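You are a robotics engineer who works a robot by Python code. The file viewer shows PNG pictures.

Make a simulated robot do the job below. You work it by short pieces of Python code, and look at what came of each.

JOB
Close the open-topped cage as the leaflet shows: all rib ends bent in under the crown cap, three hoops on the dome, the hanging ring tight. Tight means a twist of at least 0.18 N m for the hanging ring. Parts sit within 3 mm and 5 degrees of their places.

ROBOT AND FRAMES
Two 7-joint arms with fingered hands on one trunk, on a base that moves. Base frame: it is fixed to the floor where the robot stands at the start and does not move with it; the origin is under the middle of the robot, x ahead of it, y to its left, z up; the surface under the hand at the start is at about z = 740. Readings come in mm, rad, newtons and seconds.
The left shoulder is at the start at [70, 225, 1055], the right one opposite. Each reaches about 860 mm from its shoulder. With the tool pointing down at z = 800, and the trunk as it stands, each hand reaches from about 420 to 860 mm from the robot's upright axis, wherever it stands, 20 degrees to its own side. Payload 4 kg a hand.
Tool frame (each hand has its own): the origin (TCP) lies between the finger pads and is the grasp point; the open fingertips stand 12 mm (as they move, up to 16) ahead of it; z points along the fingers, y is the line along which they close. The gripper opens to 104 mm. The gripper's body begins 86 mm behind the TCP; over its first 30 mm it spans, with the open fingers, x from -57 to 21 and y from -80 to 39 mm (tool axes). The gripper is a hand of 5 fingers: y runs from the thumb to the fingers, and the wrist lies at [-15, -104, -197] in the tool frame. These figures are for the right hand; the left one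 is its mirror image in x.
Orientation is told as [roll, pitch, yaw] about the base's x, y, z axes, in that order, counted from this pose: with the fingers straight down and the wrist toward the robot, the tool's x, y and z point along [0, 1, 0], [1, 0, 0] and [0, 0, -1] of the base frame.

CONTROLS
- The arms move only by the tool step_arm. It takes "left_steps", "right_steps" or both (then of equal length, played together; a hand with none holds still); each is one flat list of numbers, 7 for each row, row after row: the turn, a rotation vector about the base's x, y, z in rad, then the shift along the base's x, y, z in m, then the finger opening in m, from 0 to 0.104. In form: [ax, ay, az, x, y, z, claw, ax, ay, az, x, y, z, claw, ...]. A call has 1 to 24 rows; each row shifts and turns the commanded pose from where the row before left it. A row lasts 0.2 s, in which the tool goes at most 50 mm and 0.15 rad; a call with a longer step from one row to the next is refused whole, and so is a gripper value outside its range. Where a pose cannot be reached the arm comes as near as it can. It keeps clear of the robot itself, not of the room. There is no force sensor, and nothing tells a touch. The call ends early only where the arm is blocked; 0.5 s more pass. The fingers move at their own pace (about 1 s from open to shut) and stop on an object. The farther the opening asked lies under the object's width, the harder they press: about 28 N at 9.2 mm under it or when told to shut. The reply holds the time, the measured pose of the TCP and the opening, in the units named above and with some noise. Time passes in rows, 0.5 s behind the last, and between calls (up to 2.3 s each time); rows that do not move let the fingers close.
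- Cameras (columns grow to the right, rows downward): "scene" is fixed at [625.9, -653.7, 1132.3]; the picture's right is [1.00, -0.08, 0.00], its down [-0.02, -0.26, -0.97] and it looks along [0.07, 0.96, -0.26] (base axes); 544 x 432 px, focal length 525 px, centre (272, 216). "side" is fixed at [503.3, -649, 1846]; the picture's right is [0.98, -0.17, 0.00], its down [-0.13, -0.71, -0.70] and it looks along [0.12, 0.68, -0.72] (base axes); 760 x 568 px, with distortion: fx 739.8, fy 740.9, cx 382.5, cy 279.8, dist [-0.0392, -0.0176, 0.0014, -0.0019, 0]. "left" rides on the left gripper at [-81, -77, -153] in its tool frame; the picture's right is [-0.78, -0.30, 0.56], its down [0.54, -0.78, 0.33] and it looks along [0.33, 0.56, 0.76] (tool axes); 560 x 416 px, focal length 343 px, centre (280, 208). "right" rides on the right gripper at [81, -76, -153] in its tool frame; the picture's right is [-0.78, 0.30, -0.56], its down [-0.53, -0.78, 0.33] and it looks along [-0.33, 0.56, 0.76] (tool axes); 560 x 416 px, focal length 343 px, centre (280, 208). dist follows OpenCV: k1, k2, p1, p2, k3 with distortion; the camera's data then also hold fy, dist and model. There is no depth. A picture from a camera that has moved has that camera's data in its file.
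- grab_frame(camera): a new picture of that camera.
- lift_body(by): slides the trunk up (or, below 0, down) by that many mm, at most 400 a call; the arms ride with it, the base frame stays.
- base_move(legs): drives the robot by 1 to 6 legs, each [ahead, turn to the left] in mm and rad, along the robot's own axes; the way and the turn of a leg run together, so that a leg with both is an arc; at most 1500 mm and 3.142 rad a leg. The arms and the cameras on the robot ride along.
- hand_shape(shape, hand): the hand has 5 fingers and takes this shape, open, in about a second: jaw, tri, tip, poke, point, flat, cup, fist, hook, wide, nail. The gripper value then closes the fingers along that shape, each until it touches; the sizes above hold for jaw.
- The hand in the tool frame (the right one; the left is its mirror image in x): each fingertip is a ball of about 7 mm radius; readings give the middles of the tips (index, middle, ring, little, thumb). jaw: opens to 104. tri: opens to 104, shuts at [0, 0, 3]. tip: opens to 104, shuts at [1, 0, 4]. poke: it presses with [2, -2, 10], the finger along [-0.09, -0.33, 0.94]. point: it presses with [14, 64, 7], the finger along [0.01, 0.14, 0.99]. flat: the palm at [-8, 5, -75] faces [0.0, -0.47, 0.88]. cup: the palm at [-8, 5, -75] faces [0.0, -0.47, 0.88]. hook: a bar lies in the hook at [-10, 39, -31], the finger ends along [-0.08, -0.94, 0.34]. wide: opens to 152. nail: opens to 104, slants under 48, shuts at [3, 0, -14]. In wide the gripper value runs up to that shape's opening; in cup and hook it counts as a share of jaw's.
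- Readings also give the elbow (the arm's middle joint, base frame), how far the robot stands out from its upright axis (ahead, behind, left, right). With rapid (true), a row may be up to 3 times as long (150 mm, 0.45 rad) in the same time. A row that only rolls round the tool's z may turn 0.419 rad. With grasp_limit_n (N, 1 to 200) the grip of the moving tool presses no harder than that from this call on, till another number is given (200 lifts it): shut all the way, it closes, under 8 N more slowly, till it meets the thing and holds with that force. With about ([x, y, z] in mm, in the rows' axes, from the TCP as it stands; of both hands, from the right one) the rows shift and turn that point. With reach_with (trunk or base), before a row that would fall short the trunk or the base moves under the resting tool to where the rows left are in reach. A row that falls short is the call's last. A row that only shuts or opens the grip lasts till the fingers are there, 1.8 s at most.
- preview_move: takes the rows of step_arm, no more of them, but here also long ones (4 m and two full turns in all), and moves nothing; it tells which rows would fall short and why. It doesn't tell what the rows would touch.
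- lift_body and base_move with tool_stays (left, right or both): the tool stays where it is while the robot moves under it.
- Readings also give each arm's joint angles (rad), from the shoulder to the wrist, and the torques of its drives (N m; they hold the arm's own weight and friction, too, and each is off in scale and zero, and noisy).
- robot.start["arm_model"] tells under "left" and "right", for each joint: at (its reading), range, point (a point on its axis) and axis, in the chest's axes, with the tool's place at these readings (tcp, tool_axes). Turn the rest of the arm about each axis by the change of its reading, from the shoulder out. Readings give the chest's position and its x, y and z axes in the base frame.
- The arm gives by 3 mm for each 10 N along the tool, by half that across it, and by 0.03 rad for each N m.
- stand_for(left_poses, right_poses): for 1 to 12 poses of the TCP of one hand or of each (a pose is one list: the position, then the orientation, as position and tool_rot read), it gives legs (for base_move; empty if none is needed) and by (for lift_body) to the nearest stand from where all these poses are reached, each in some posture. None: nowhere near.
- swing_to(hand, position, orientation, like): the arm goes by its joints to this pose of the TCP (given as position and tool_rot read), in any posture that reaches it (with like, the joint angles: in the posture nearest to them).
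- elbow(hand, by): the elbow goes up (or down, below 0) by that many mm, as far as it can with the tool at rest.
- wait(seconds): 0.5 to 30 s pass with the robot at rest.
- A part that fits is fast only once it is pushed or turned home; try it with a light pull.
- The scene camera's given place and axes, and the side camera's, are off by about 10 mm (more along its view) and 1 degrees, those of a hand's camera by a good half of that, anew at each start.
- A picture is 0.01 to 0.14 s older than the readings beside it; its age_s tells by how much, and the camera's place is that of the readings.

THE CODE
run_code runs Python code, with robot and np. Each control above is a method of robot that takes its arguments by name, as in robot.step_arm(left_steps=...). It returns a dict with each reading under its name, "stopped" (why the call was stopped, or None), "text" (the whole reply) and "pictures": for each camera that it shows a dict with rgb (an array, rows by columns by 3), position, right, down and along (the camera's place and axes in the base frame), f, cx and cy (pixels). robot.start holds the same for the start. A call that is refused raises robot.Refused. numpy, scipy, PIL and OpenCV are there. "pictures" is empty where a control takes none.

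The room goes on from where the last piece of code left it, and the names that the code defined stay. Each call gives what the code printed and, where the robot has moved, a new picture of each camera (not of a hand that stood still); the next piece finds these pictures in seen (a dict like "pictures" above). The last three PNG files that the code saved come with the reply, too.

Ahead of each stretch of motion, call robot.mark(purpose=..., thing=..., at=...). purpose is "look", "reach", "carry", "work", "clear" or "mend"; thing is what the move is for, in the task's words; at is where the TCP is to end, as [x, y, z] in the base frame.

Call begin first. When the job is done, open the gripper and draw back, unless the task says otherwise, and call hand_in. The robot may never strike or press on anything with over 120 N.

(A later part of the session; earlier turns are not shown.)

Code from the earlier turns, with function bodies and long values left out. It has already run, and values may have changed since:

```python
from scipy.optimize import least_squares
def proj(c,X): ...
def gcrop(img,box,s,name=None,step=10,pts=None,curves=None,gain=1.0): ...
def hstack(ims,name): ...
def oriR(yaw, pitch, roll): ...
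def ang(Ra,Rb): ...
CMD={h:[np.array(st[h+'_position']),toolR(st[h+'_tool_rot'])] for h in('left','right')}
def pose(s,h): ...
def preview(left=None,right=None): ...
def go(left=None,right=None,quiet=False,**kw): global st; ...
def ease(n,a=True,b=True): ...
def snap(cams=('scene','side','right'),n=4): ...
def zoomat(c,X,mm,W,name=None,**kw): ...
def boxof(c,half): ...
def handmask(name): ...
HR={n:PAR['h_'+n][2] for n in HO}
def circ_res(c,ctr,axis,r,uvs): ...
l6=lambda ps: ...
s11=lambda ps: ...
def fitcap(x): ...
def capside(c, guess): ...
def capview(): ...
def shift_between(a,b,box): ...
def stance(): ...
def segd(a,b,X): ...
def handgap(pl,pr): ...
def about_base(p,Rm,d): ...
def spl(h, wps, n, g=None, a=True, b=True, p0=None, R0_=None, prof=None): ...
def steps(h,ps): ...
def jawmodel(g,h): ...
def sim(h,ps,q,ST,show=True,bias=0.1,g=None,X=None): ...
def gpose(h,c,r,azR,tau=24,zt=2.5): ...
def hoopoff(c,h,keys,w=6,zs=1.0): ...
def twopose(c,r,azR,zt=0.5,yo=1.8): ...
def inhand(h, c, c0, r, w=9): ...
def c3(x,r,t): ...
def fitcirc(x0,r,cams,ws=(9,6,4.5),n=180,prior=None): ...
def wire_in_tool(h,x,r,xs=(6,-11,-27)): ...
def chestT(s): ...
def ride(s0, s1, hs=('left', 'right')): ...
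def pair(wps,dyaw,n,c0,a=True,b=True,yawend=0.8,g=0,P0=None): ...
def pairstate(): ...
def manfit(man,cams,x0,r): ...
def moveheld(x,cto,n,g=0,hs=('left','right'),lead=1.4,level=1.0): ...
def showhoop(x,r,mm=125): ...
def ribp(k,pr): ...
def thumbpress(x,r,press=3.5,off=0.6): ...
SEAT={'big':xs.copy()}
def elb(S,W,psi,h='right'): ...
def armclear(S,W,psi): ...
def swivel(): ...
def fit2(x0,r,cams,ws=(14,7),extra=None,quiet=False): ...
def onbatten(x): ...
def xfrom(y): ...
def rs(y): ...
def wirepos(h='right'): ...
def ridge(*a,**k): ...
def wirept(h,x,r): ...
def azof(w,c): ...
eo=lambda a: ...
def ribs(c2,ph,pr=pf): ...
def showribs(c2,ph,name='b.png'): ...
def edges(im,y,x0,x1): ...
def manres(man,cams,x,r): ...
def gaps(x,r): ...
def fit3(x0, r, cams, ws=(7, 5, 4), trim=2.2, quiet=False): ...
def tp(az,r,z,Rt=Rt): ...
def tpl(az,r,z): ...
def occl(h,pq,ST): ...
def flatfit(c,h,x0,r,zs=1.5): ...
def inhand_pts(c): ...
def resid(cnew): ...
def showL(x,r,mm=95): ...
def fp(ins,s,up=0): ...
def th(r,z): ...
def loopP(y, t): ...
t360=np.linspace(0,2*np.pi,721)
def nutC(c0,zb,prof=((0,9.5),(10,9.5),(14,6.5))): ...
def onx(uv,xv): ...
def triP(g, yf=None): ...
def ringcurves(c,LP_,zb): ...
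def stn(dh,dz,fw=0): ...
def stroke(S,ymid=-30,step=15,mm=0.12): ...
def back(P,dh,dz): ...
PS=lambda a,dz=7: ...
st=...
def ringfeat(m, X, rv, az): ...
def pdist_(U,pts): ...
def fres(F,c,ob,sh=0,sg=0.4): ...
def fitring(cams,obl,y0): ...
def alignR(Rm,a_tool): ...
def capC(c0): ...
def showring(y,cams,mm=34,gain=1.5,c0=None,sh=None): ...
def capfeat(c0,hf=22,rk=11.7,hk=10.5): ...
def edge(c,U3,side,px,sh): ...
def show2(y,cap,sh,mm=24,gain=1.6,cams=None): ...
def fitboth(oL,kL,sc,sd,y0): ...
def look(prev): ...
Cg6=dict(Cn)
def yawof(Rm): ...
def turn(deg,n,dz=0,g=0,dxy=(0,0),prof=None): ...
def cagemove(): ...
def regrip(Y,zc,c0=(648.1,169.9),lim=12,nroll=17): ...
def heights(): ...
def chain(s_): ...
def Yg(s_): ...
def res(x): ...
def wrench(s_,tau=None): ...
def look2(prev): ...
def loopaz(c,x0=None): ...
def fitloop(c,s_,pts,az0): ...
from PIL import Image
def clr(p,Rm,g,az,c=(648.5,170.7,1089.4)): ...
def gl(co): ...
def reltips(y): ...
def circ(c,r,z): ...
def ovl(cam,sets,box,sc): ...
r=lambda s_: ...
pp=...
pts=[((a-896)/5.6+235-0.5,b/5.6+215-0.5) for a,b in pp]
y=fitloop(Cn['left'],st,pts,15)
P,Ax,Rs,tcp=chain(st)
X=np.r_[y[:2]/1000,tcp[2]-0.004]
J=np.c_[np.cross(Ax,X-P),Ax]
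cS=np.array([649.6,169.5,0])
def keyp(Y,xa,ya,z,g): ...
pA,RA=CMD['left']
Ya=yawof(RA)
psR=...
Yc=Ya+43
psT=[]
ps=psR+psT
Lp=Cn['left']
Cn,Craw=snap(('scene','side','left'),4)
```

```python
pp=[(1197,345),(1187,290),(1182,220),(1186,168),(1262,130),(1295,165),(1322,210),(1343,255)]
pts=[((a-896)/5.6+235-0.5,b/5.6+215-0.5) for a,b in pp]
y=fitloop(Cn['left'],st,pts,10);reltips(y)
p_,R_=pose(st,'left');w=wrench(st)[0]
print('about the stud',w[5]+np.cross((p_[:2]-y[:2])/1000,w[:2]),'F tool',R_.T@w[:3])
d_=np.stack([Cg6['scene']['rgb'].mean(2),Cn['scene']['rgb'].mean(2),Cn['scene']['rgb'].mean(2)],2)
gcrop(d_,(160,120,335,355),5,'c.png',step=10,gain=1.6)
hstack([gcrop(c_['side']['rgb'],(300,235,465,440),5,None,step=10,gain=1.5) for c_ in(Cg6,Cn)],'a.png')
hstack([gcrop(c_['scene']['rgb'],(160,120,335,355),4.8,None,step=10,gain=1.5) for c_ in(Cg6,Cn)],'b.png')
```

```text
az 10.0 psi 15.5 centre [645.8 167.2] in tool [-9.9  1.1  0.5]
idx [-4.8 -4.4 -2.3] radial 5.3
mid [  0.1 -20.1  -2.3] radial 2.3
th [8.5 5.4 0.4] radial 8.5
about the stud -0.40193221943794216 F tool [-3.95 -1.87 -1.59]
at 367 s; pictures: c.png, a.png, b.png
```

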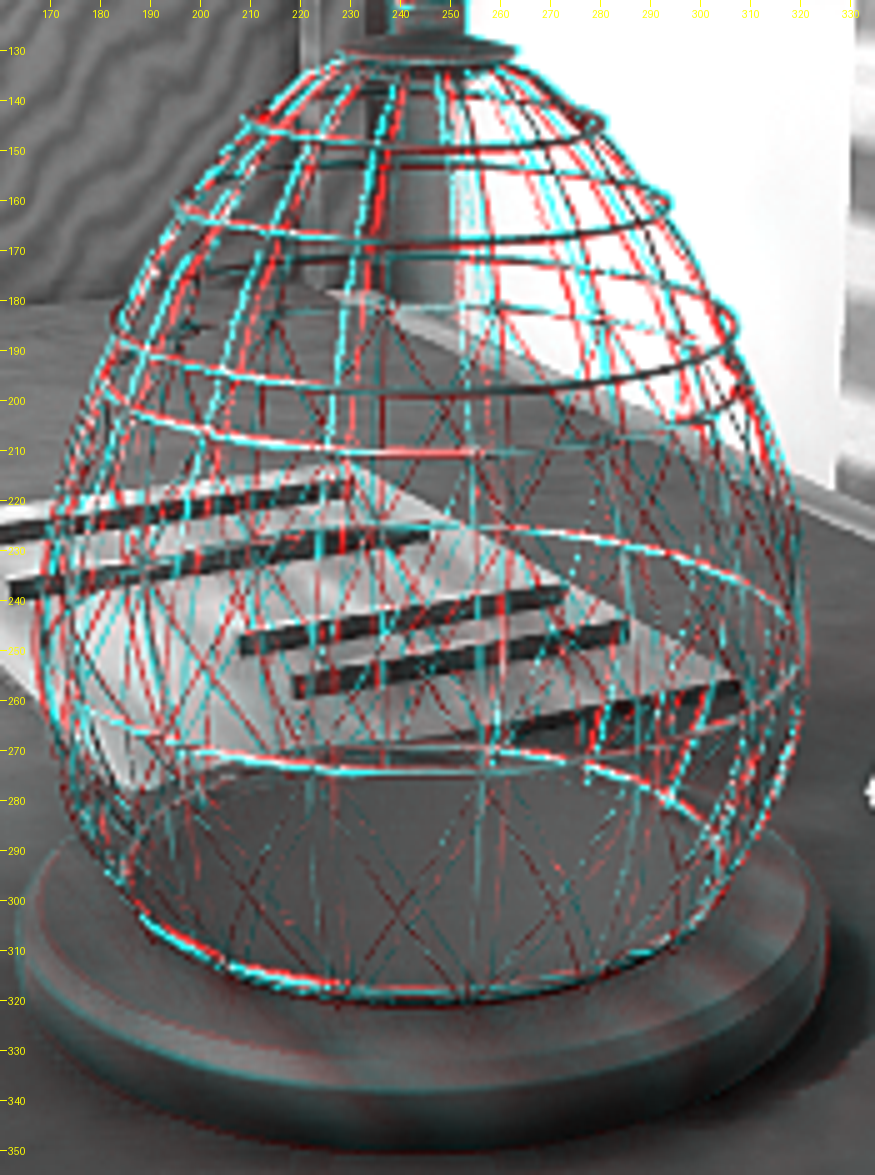

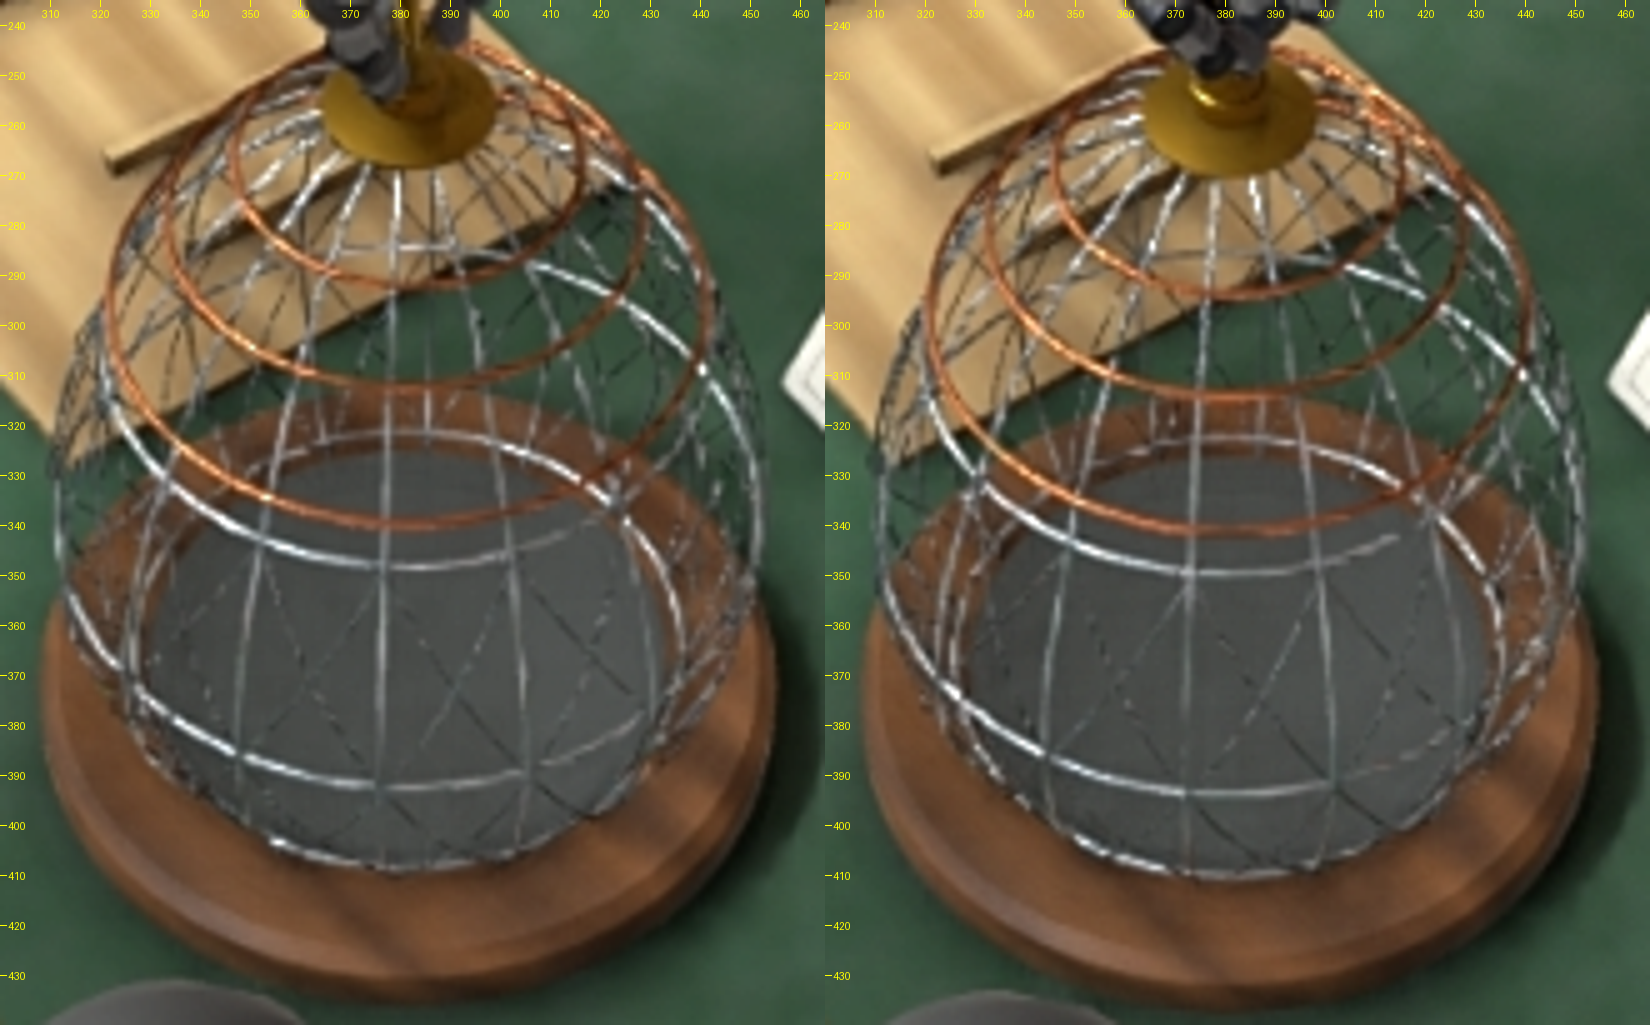

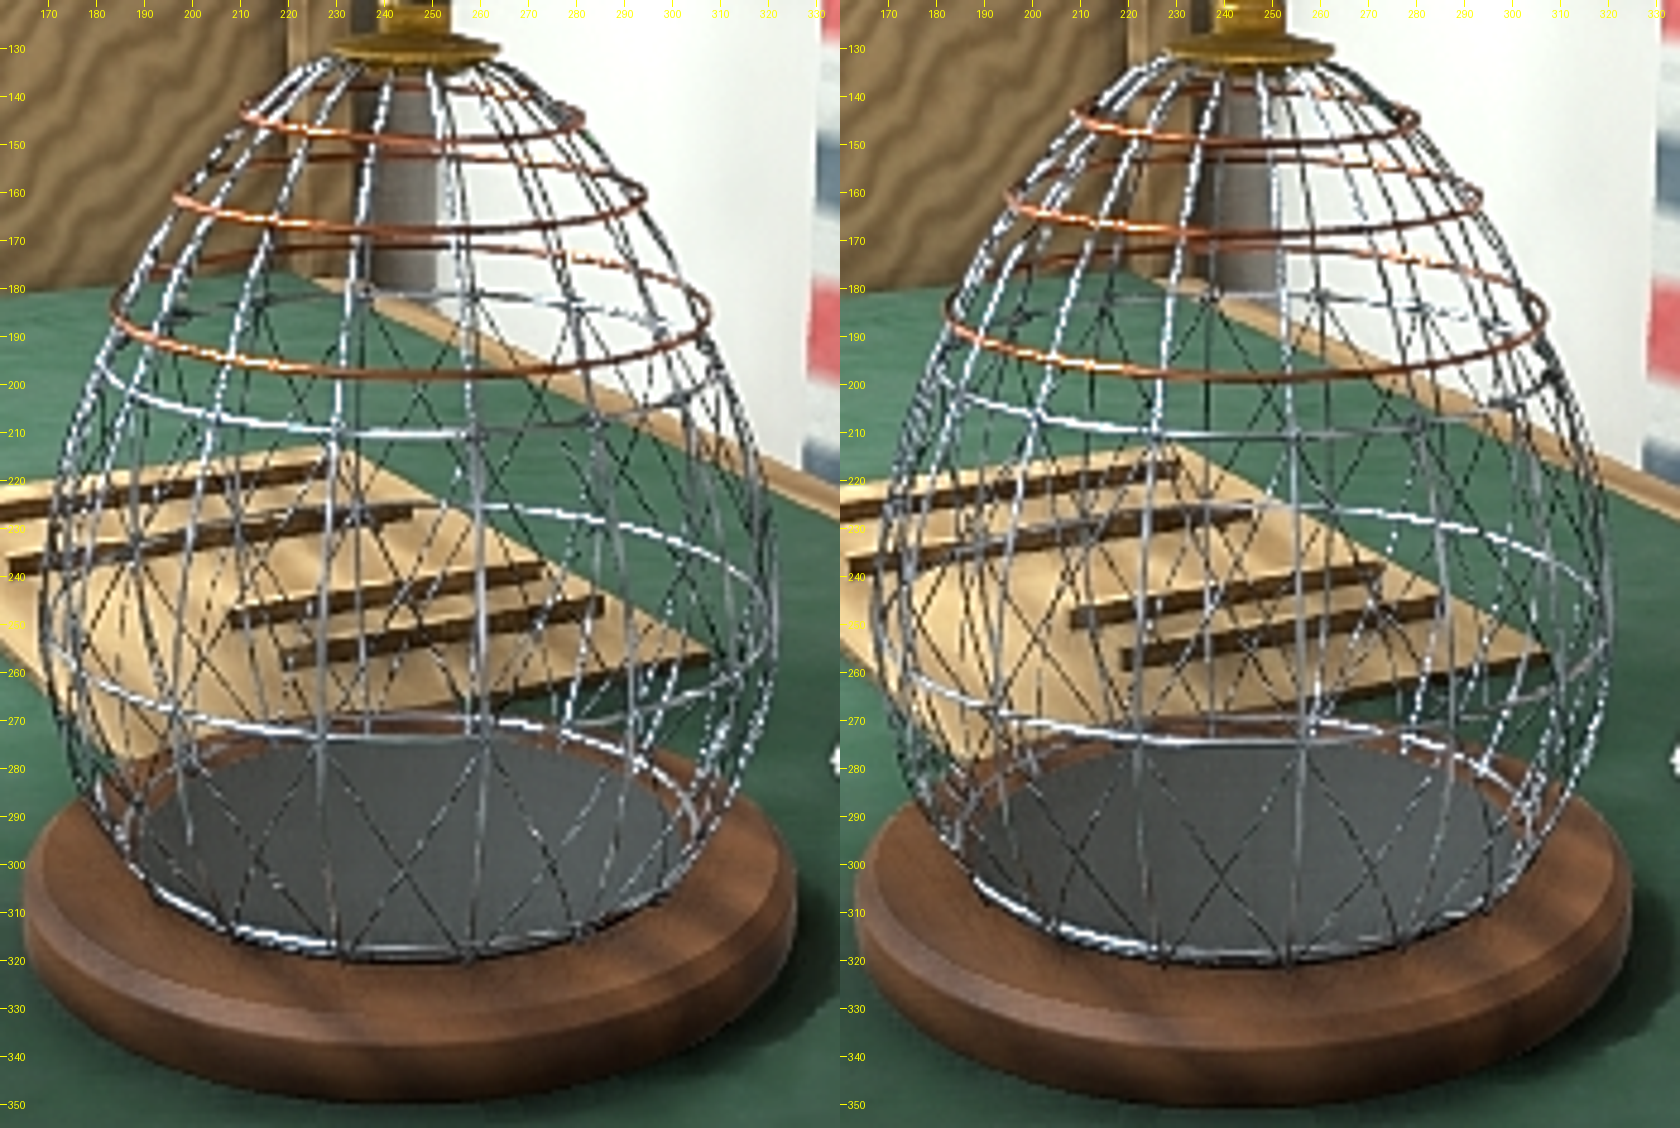

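```python
NB=np.array([-9.5,1.0,1.0])
pA,RA=CMD['left'];sh=(RA@np.array([3.0,0.8,0]))[:2]
ps=turn(12,3,g=10,dxy=sh)
print(preview(left=ps))
robot.mark(purpose='work',thing='hanging ring',at=(ps[-1][0]+[0,0,2]).round(1).tolist())
Lp=Cn['left'];Cprev=Cn
go(left=ps)
Cn,Craw=snap(('scene','side','left'),4)
look2(Lp)
print(wrench(st)[0],r(st).round(2),cagemove(),st['left_fingertips'])
d_=np.stack([Cprev['scene']['rgb'].mean(2),Cn['scene']['rgb'].mean(2),Cn['scene']['rgb'].mean(2)],2)
gcrop(d_,(160,120,335,355),5,'c.png',step=10,gain=1.6)
```

```text
every row is in reach
left t 368.2 pos [ 649.6  157.8 1094.1] err [-1.45 -0.79  3.6 ] rot err [0.17 0.28 0.78] grip 8.1 
   q [1.485, 0.304, -1.735, 1.018, 2.166, -1.688, -2.082] tau [19.22, -1.09, 5.38, -0.71, 0.28, -0.54, -0.3]
[ 1.06  0.37 -1.97  0.03  0.   -0.39] [-0.8  -0.63 -0.53 -0.27 -0.49 -0.07 -0.32] [array([0.58, 0.45], dtype=float32), array([-1.79,  0.57], dtype=float32), array([-1.18,  1.09], dtype=float32)] [[-7.0, 6.9, 2.8], [9.8, 9.0, 4.8], [24.7, -6.6, -56.5], [35.5, -7.0, -62.5], [-16.0, -9.3, 1.1]]
at 368 s; pictures: scene, left, side, a.png, b.png, c.png
```

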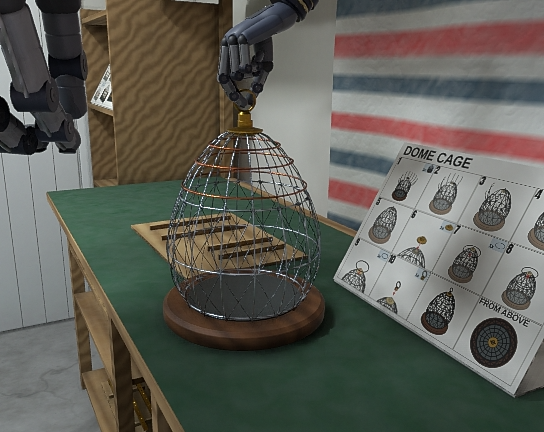

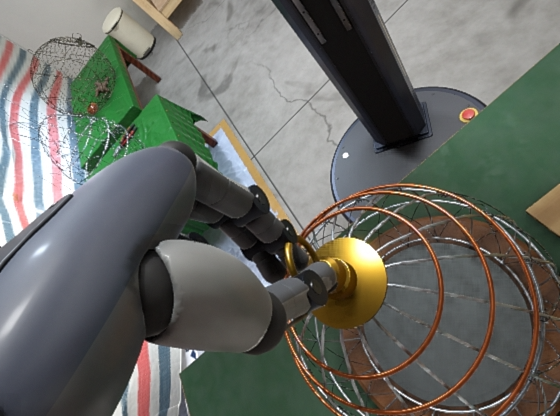

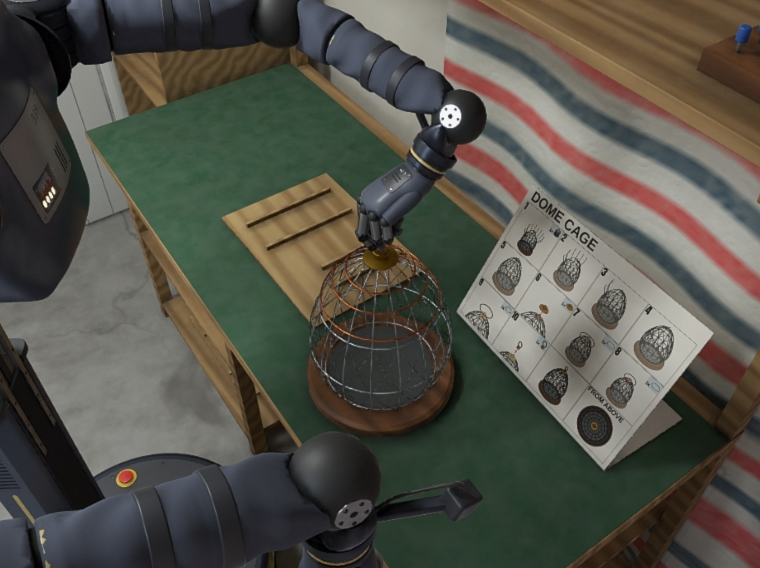

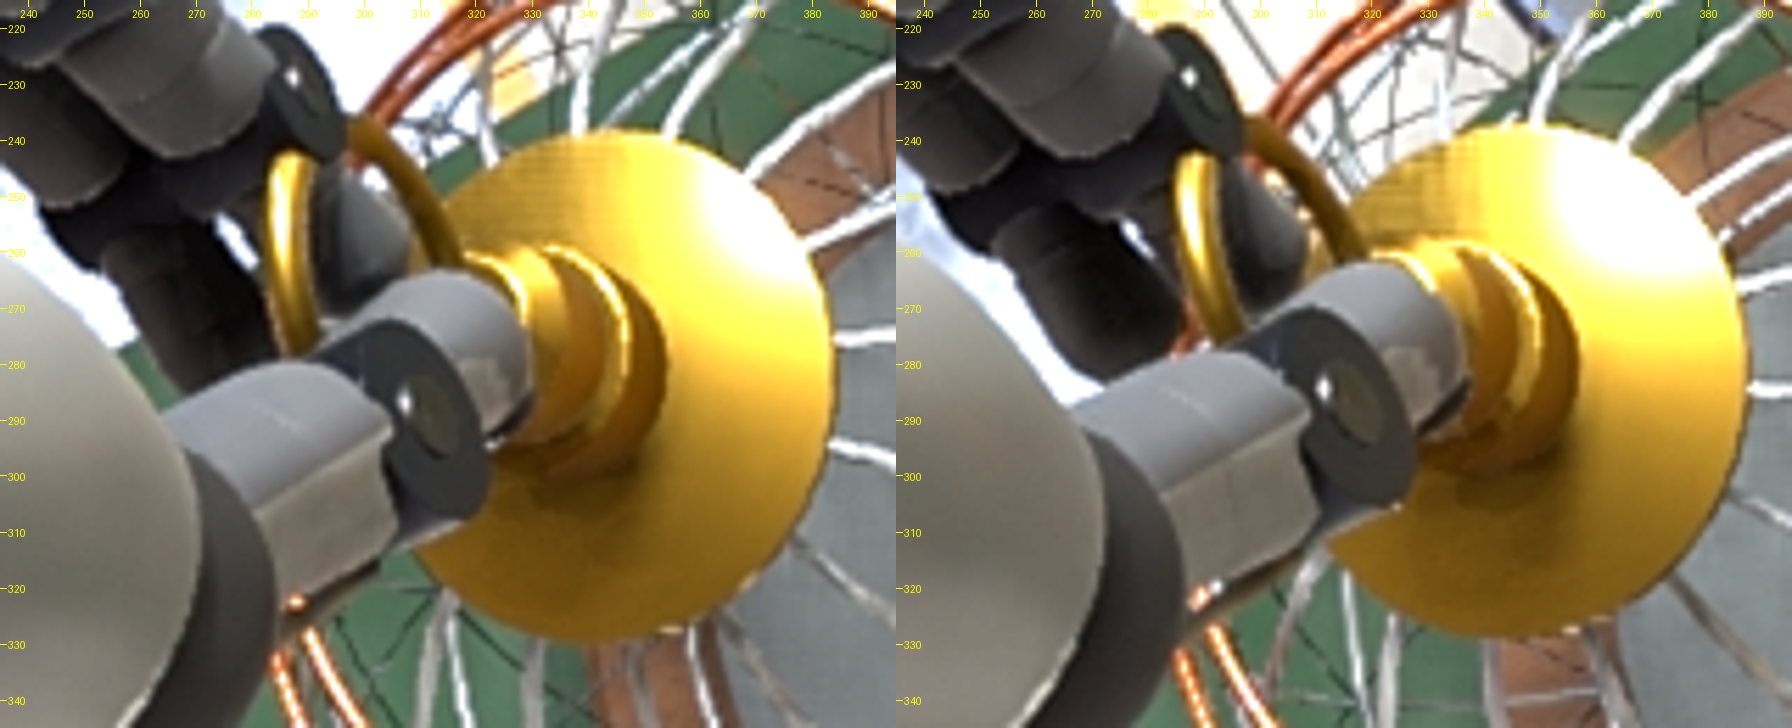

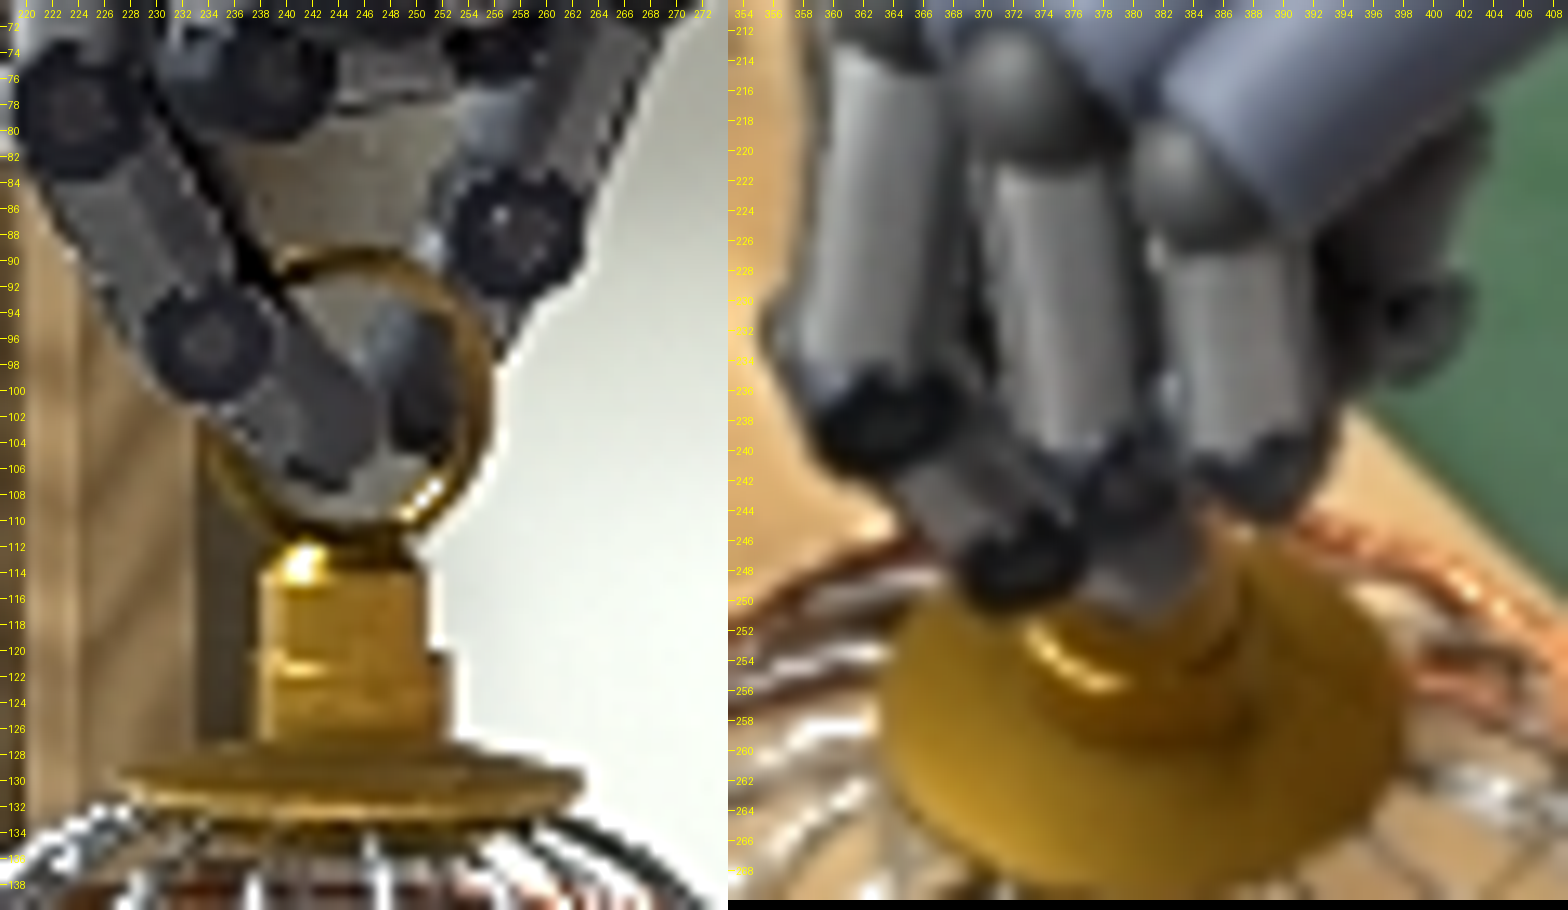

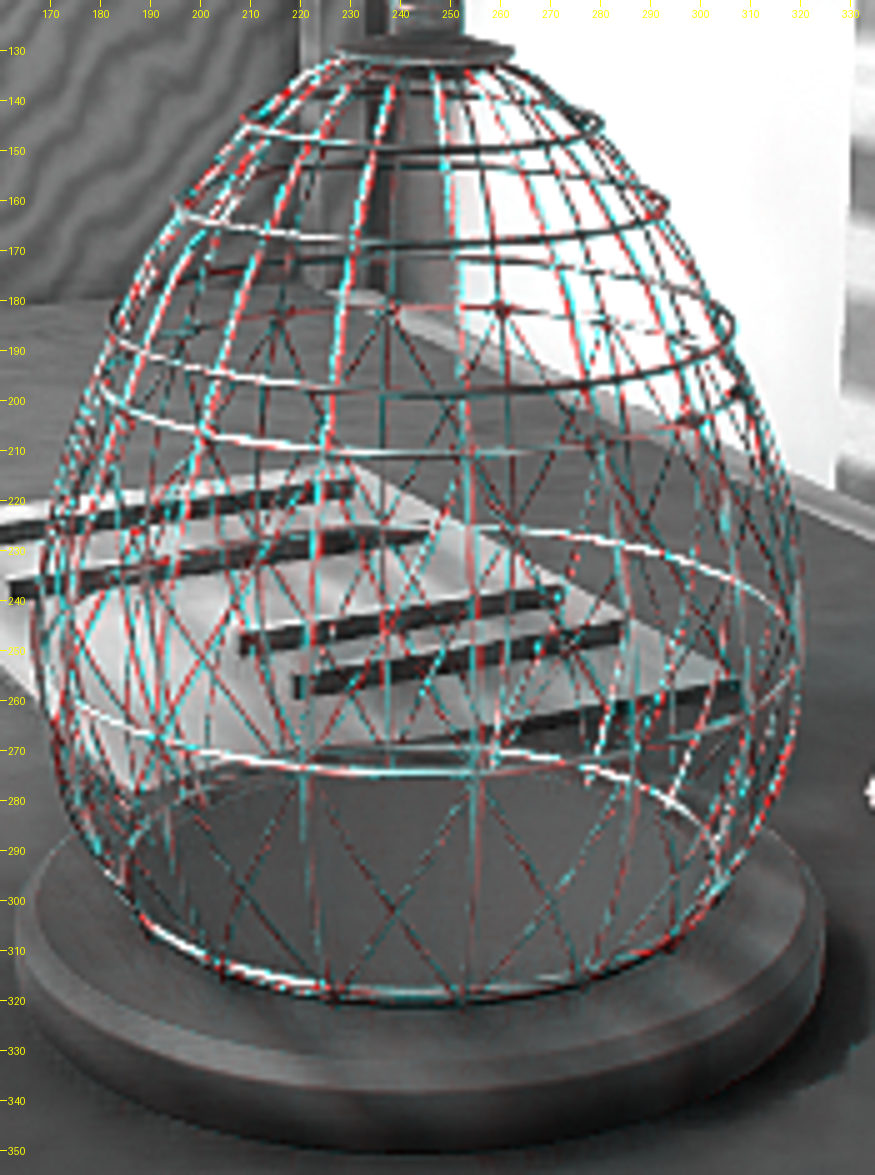

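```python
pp=[(1228,330),(1208,285),(1195,220),(1195,170),(1262,130),(1298,165),(1328,210),(1352,250)]
pts=[((a-896)/5.6+235-0.5,b/5.6+215-0.5) for a,b in pp]
y=fitloop(Cn['left'],st,pts,3);reltips(y)
pA,RA=CMD['left'];Ya=yawof(RA)
cS=np.array([647.2,168.2,0]);print(Ya,RA.T@(cS+[0,0,pA[2]]-pA),pA)
psO=[keyp(Ya+5,-9,0,1090.5,10),keyp(Ya+13,-7,0,1090.5,10),keyp(Ya+21,-5.5,0,1090.5,14),keyp(Ya+29,-4.5,0,1090.5,30),keyp(Ya+37,-4.5,0,1093,52),keyp(Ya+45,-4.5,0,1103,66),keyp(Ya+53,-4.5,0,1121,76)]
pL=psO[-1][0];YL=Ya+53
K=np.array([pL,pL+[-12,10,26],[590,250,1178],[535,345,1185]])
from scipy.interpolate import CubicSpline
sK=np.r_[0,np.cumsum(np.linalg.norm(np.diff(K,axis=0),axis=1))];cs=CubicSpline(sK/sK[-1],K)
for i,f in enumerate([.13,.29,.47,.65,.8,.92,1]):
    psO.append((cs(f),oriR(YL+np.array([8,16,24,32,39,44,47])[i],0,0),80))
for q in psO:
    Wr=q[0]+q[1]@np.array([15,-104,-197])
    print(round(yawof(q[1]),1),q[0],q[2],np.array(clr(q[0],q[1],q[2],np.degrees(y[2]),c=(647.2,168.2,1088.4))),'wrist u',round(Wr[:2]@[.917,.399]),round(Wr[2]))
pR,RR=CMD['right'];psRt=[(pR,RR,13 if i<6 else 80) for i in range(len(psO))]
print(preview(left=psO))
```

```text
az 5.6 psi 8.2 centre [645.3 167. ] in tool [-10.    2.    2.3]
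idx [-4.4 -3.6 -0.5] radial 4.5
mid [ -4.1 -20.6  -2.5] radial 4.8
th [10.3  7.6  1.2] radial 10.4
-167.0 [-10.23   1.59   0.  ] [ 651.05  158.59 1090.5 ]
-162.0 [ 649.98  159.64 1090.5 ] 10 [-5.6 12.3 -4.2] wrist u 762 1288
-154.0 [ 650.27  161.91 1090.5 ] 10 [-5.4 12.2 -8.2] wrist u 765 1288
-146.0 [ 650.28  163.64 1090.5 ] 14 [-4.6 13.2 -7.5] wrist u 767 1288
-138.0 [ 650.21  164.86 1090.5 ] 30 [ 2.  16.1  1.4] wrist u 765 1288
-130.0 [ 650.65  165.31 1093.  ] 52 [14.1 24.3 13.6] wrist u 762 1290
-122.0 [ 651.02  165.82 1103.  ] 66 [23.7 31.5 23.4] wrist u 757 1300
-114.0 [ 651.31  166.37 1121.  ] 76 [35.  39.7 34.9] wrist u 750 1318
-106.0 [ 639.26  176.43 1147.08] 80 [48.8 47.6 57.6] wrist u 734 1344
-98.0 [ 621.06  200.11 1166.59] 80 [61.8 55.4 91.1] wrist u 717 1364
-90.0 [ 597.98  236.52 1176.56] 80 [80.6 71.8 99. ] wrist u 698 1374
-82.0 [ 574.31  277.22 1179.28] 80 [99 99 99] wrist u 680 1376
-75.0 [ 555.74  309.88 1180.06] 80 [99 99 99] wrist u 663 1377
-70.0 [ 542.58  332.57 1182.08] 80 [99 99 99] wrist u 652 1379
-67.0 [ 535.  345. 1185.] 80 [99 99 99] wrist u 644 1382
every row is in reach
at 368 s; pictures: scene, side
```

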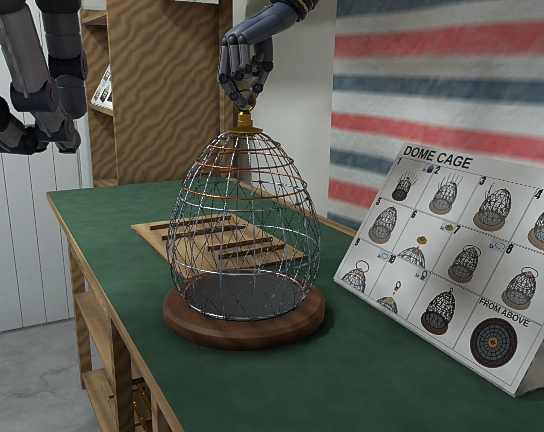

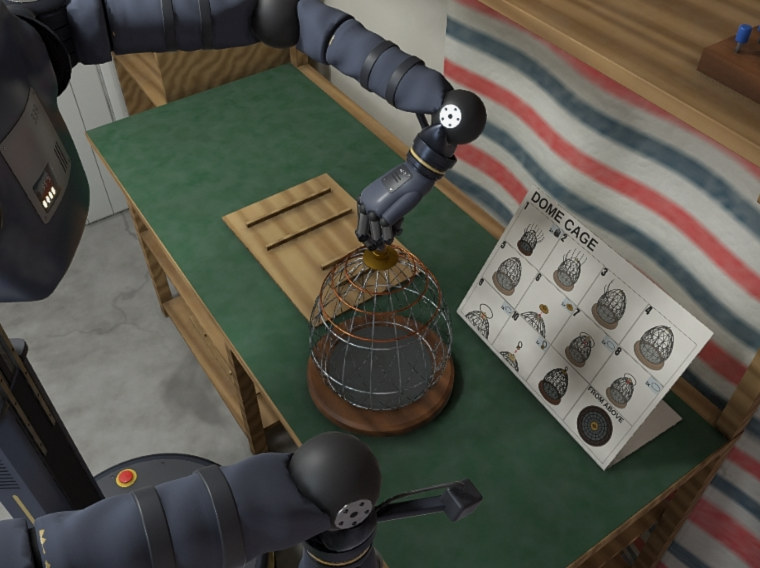

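```python
robot.mark(purpose='clear',thing='hanging ring',at=[535,345,1187])
Cprev=Cn
go(left=psO,right=psRt)
Cn,Craw=snap(('scene','side','left','right'),6)
print(cagemove(),st['left_fingertips'])
hstack([gcrop(Cn['scene']['rgb'],(160,75,335,355),4,None,step=10,gain=1.4),gcrop(Cn['side']['rgb'],(300,215,465,440),4.98,None,step=10,gain=1.5)],'a.png')
hstack([gcrop(Cn['scene']['rgb'],(218,80,274,145),13,None,step=2,gain=1.5),gcrop(Cn['side']['rgb'],(353,218,409,275),14.8,None,step=2,gain=1.7)],'b.png')
print(SEAT,HR)
```

```text
left t 371.6 pos [ 533.7  343.1 1186.6] err [-1.3 -1.9  1.6] rot err [-0.69  0.02 -0.32] grip 78.8 
   q [1.871, 1.532, -1.868, 2.244, 1.836, -0.955, -0.422] tau [8.25, -3.93, 6.57, -0.54, 0.38, 0.82, -0.01]
right t 371.6 pos [ 533.6 -351.4 1110.7] err [-1.07  0.85  1.1 ] rot err [0.87 0.22 0.4 ] grip 81.6 
   q [1.777, 1.299, -1.96, 1.731, -1.648, 1.426, -1.115] tau [9.54, -1.04, 8.99, -0.43, -0.13, -0.01, 0.2]
[array([0.61, 0.5 ], dtype=float32), array([-1.29,  0.68], dtype=float32), array([-1.2 ,  1.08], dtype=float32)] [[-9.8, 46.6, 4.0], [8.3, 47.0, 4.3], [25.4, -7.1, -56.2], [37.2, -7.3, -61.8], [-1.2, -48.3, 2.4]]
{'big': array([648.66, 169.93, 962.3 ,   0.01,   0.01]), 'mid': array([647.71, 170.16, 999.54,  -0.01,  -0.01]), 'small': array([ 648.21,  169.13, 1024.89,    0.02,    0.01])} {'big': 97.49273928254485, 'mid': 76.1387925756718, 'small': 54.868918689171124}
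at 372 s; pictures: scene, right, left, side, a.png, b.png
```

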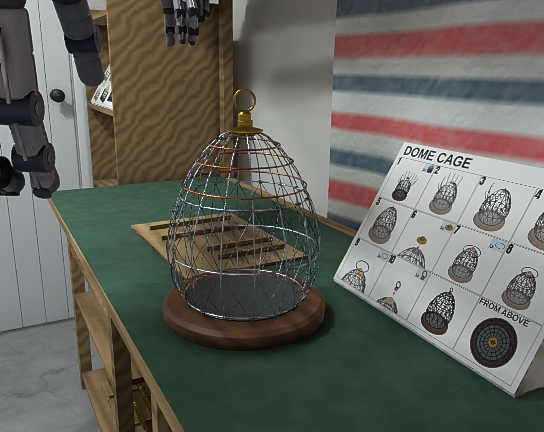

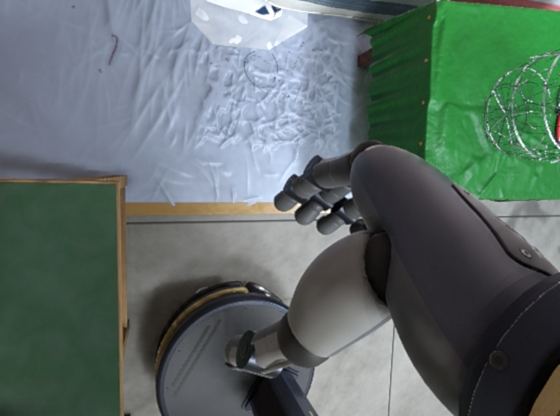

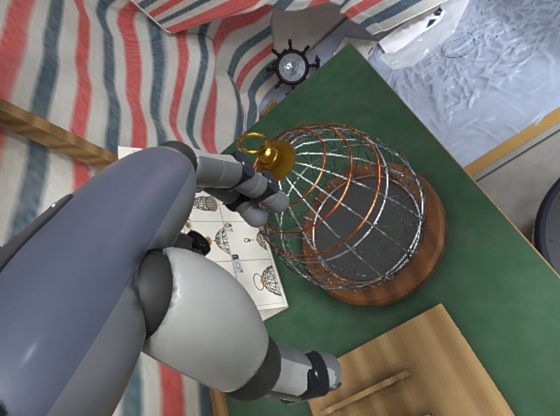

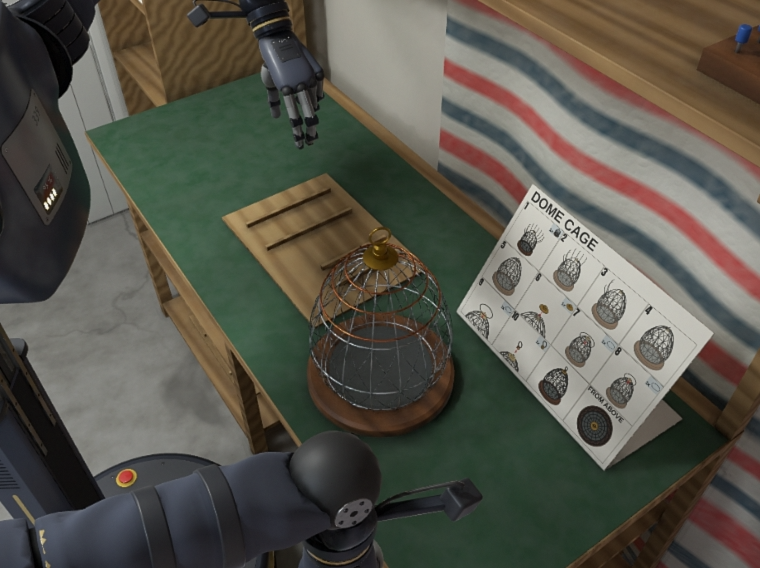

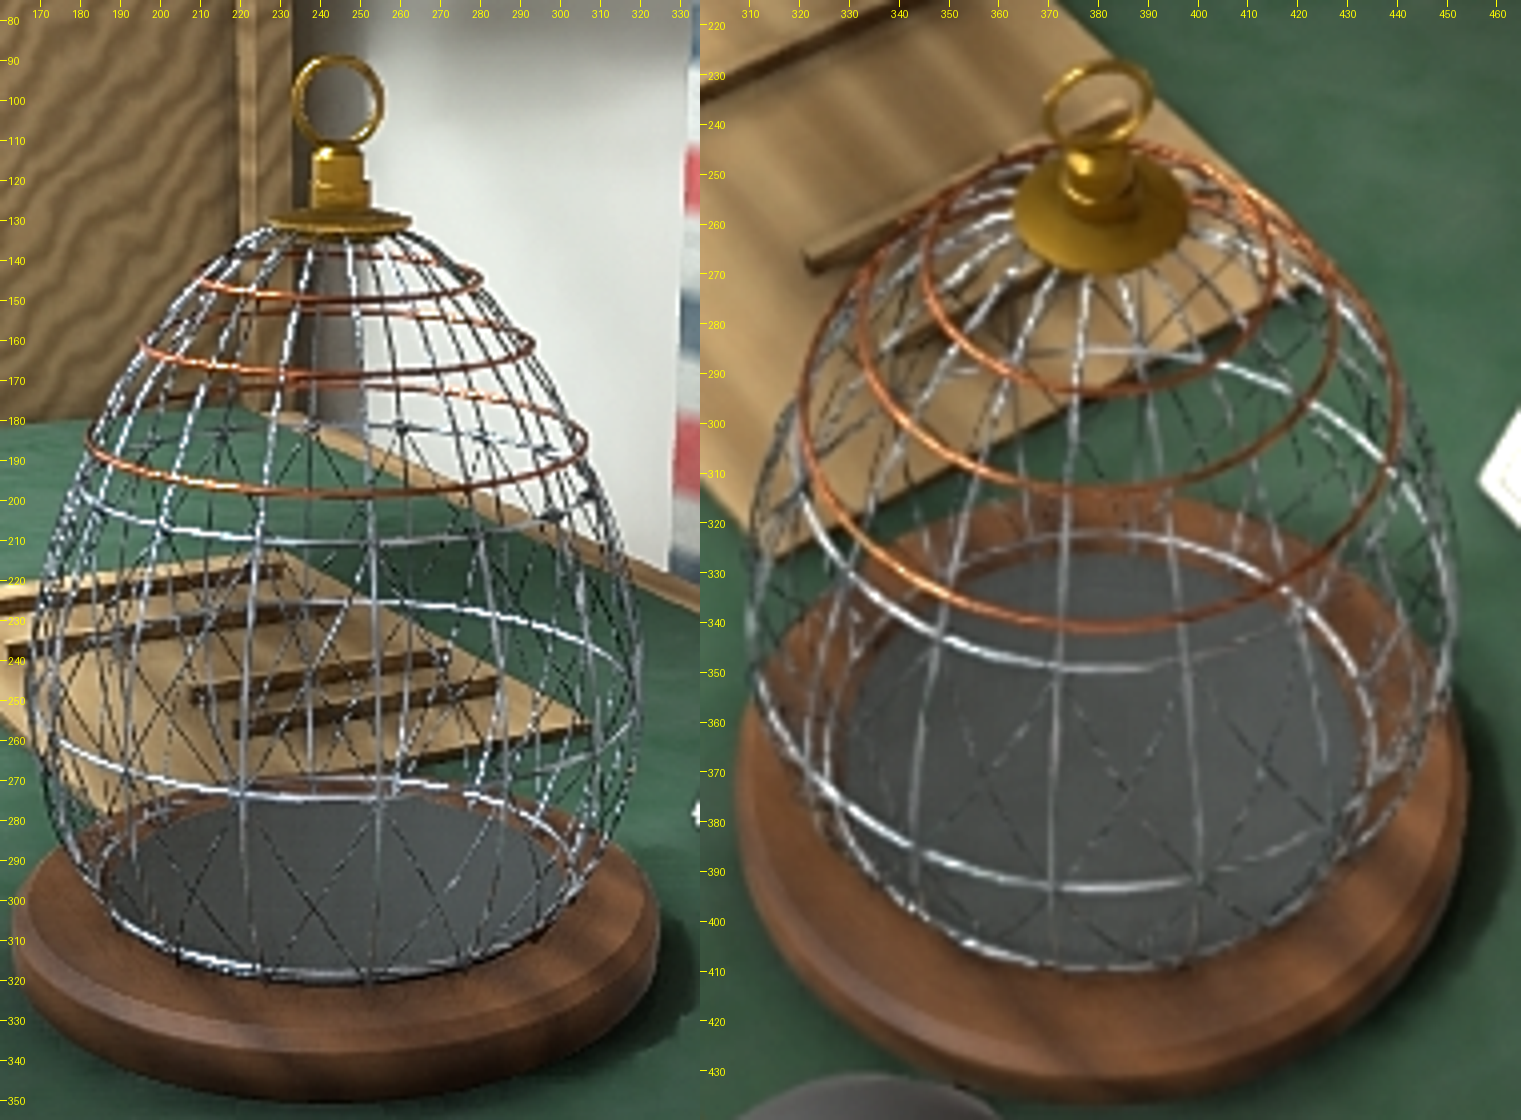

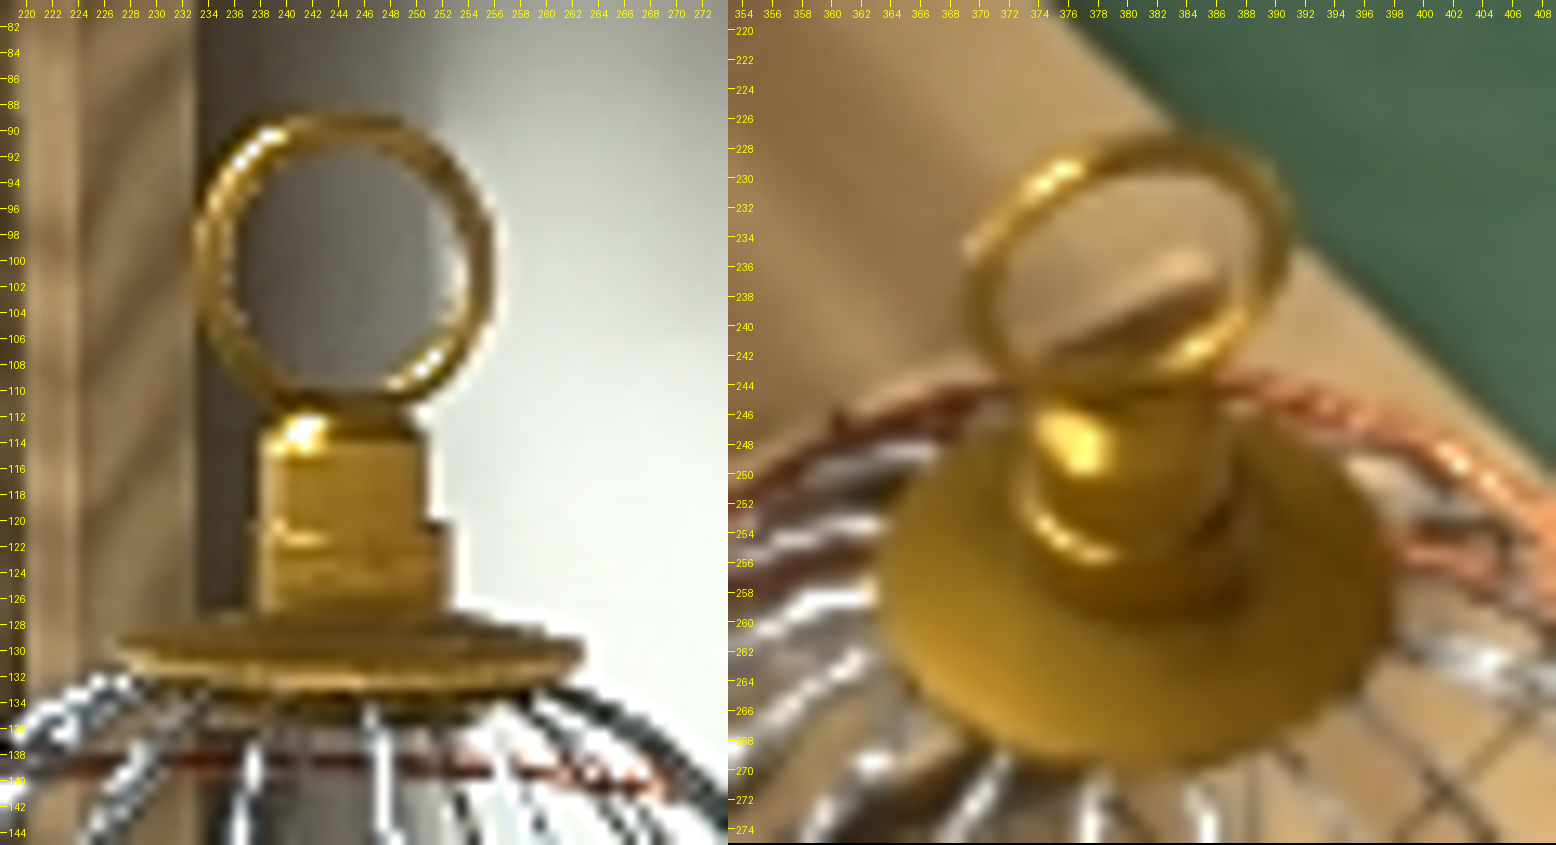

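```python
FIN={}
for k in('big','mid','small'):
    x0=SEAT[k].copy();x0[:2]+=[-2,-2]
    FIN[k]=fit3(x0,HR[k],{c:Cn[c] for c in('scene','side','left')},ws=(5,4,3))
# the loop from the side picture
pp=[(980,290),(1000,235),(1055,180),(1130,152),(1200,152),(1255,190),(1275,240),(1255,295),(1195,347),(1120,378),(1030,375),(990,340)]
pts=np.array([((a-728)/14.8+353,b/14.8+218) for a,b in pp])
ps_=np.array([(a/13+218,b/13+80) for a,b in [(212,270),(232,185),(270,143),(345,130),(415,148),(465,205),(483,275),(462,340),(425,372),(265,380),(228,335)]])
def res(y):
    L=loopP(np.r_[y[:3],16.07,y[3]],t360);return np.r_[pdist_(proj(Cn['side'],L),pts),pdist_(proj(Cn['scene'],L),ps_)]
yy=least_squares(res,[646,167,1092,.1],x_scale=[1,1,1,.05]).x;print('loop',yy[:3].round(1),np.degrees(yy[3]).round(1))
hstack([gcrop(Cn['left']['rgb'],(225,115,455,315),4,None,step=0,gain=1.4),gcrop(Cn['scene']['rgb'],(335,135,544,400),3.02,None,step=0,gain=1.2)],'a.png')
st0=robot.start['pictures']['side']['rgb'];hstack([Image.fromarray(np.asarray(st0).astype(np.uint8)),Image.fromarray(Cn['side']['rgb'])],'b.png')
```

```text
fit [646.2 167.9 962. ] [0.48 0.28] [('scene', 124), ('side', 94), ('left', 67)] [ 0.5 -0.1  0.1]
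fit [645.3 168.4 998.9] [-0.26 -0.26] [('scene', 97), ('side', 59), ('left', 73)] [ 1.2 -0.2  0.3]
fit [ 646.   167.4 1024.2] [ 1.41 -0.09] [('scene', 95), ('side', 86), ('left', 70)] [ 0.6 -0.5  1.2]
loop [ 645.9  169.  1090.2] 8.9
at 372 s; pictures: a.png, b.png
```

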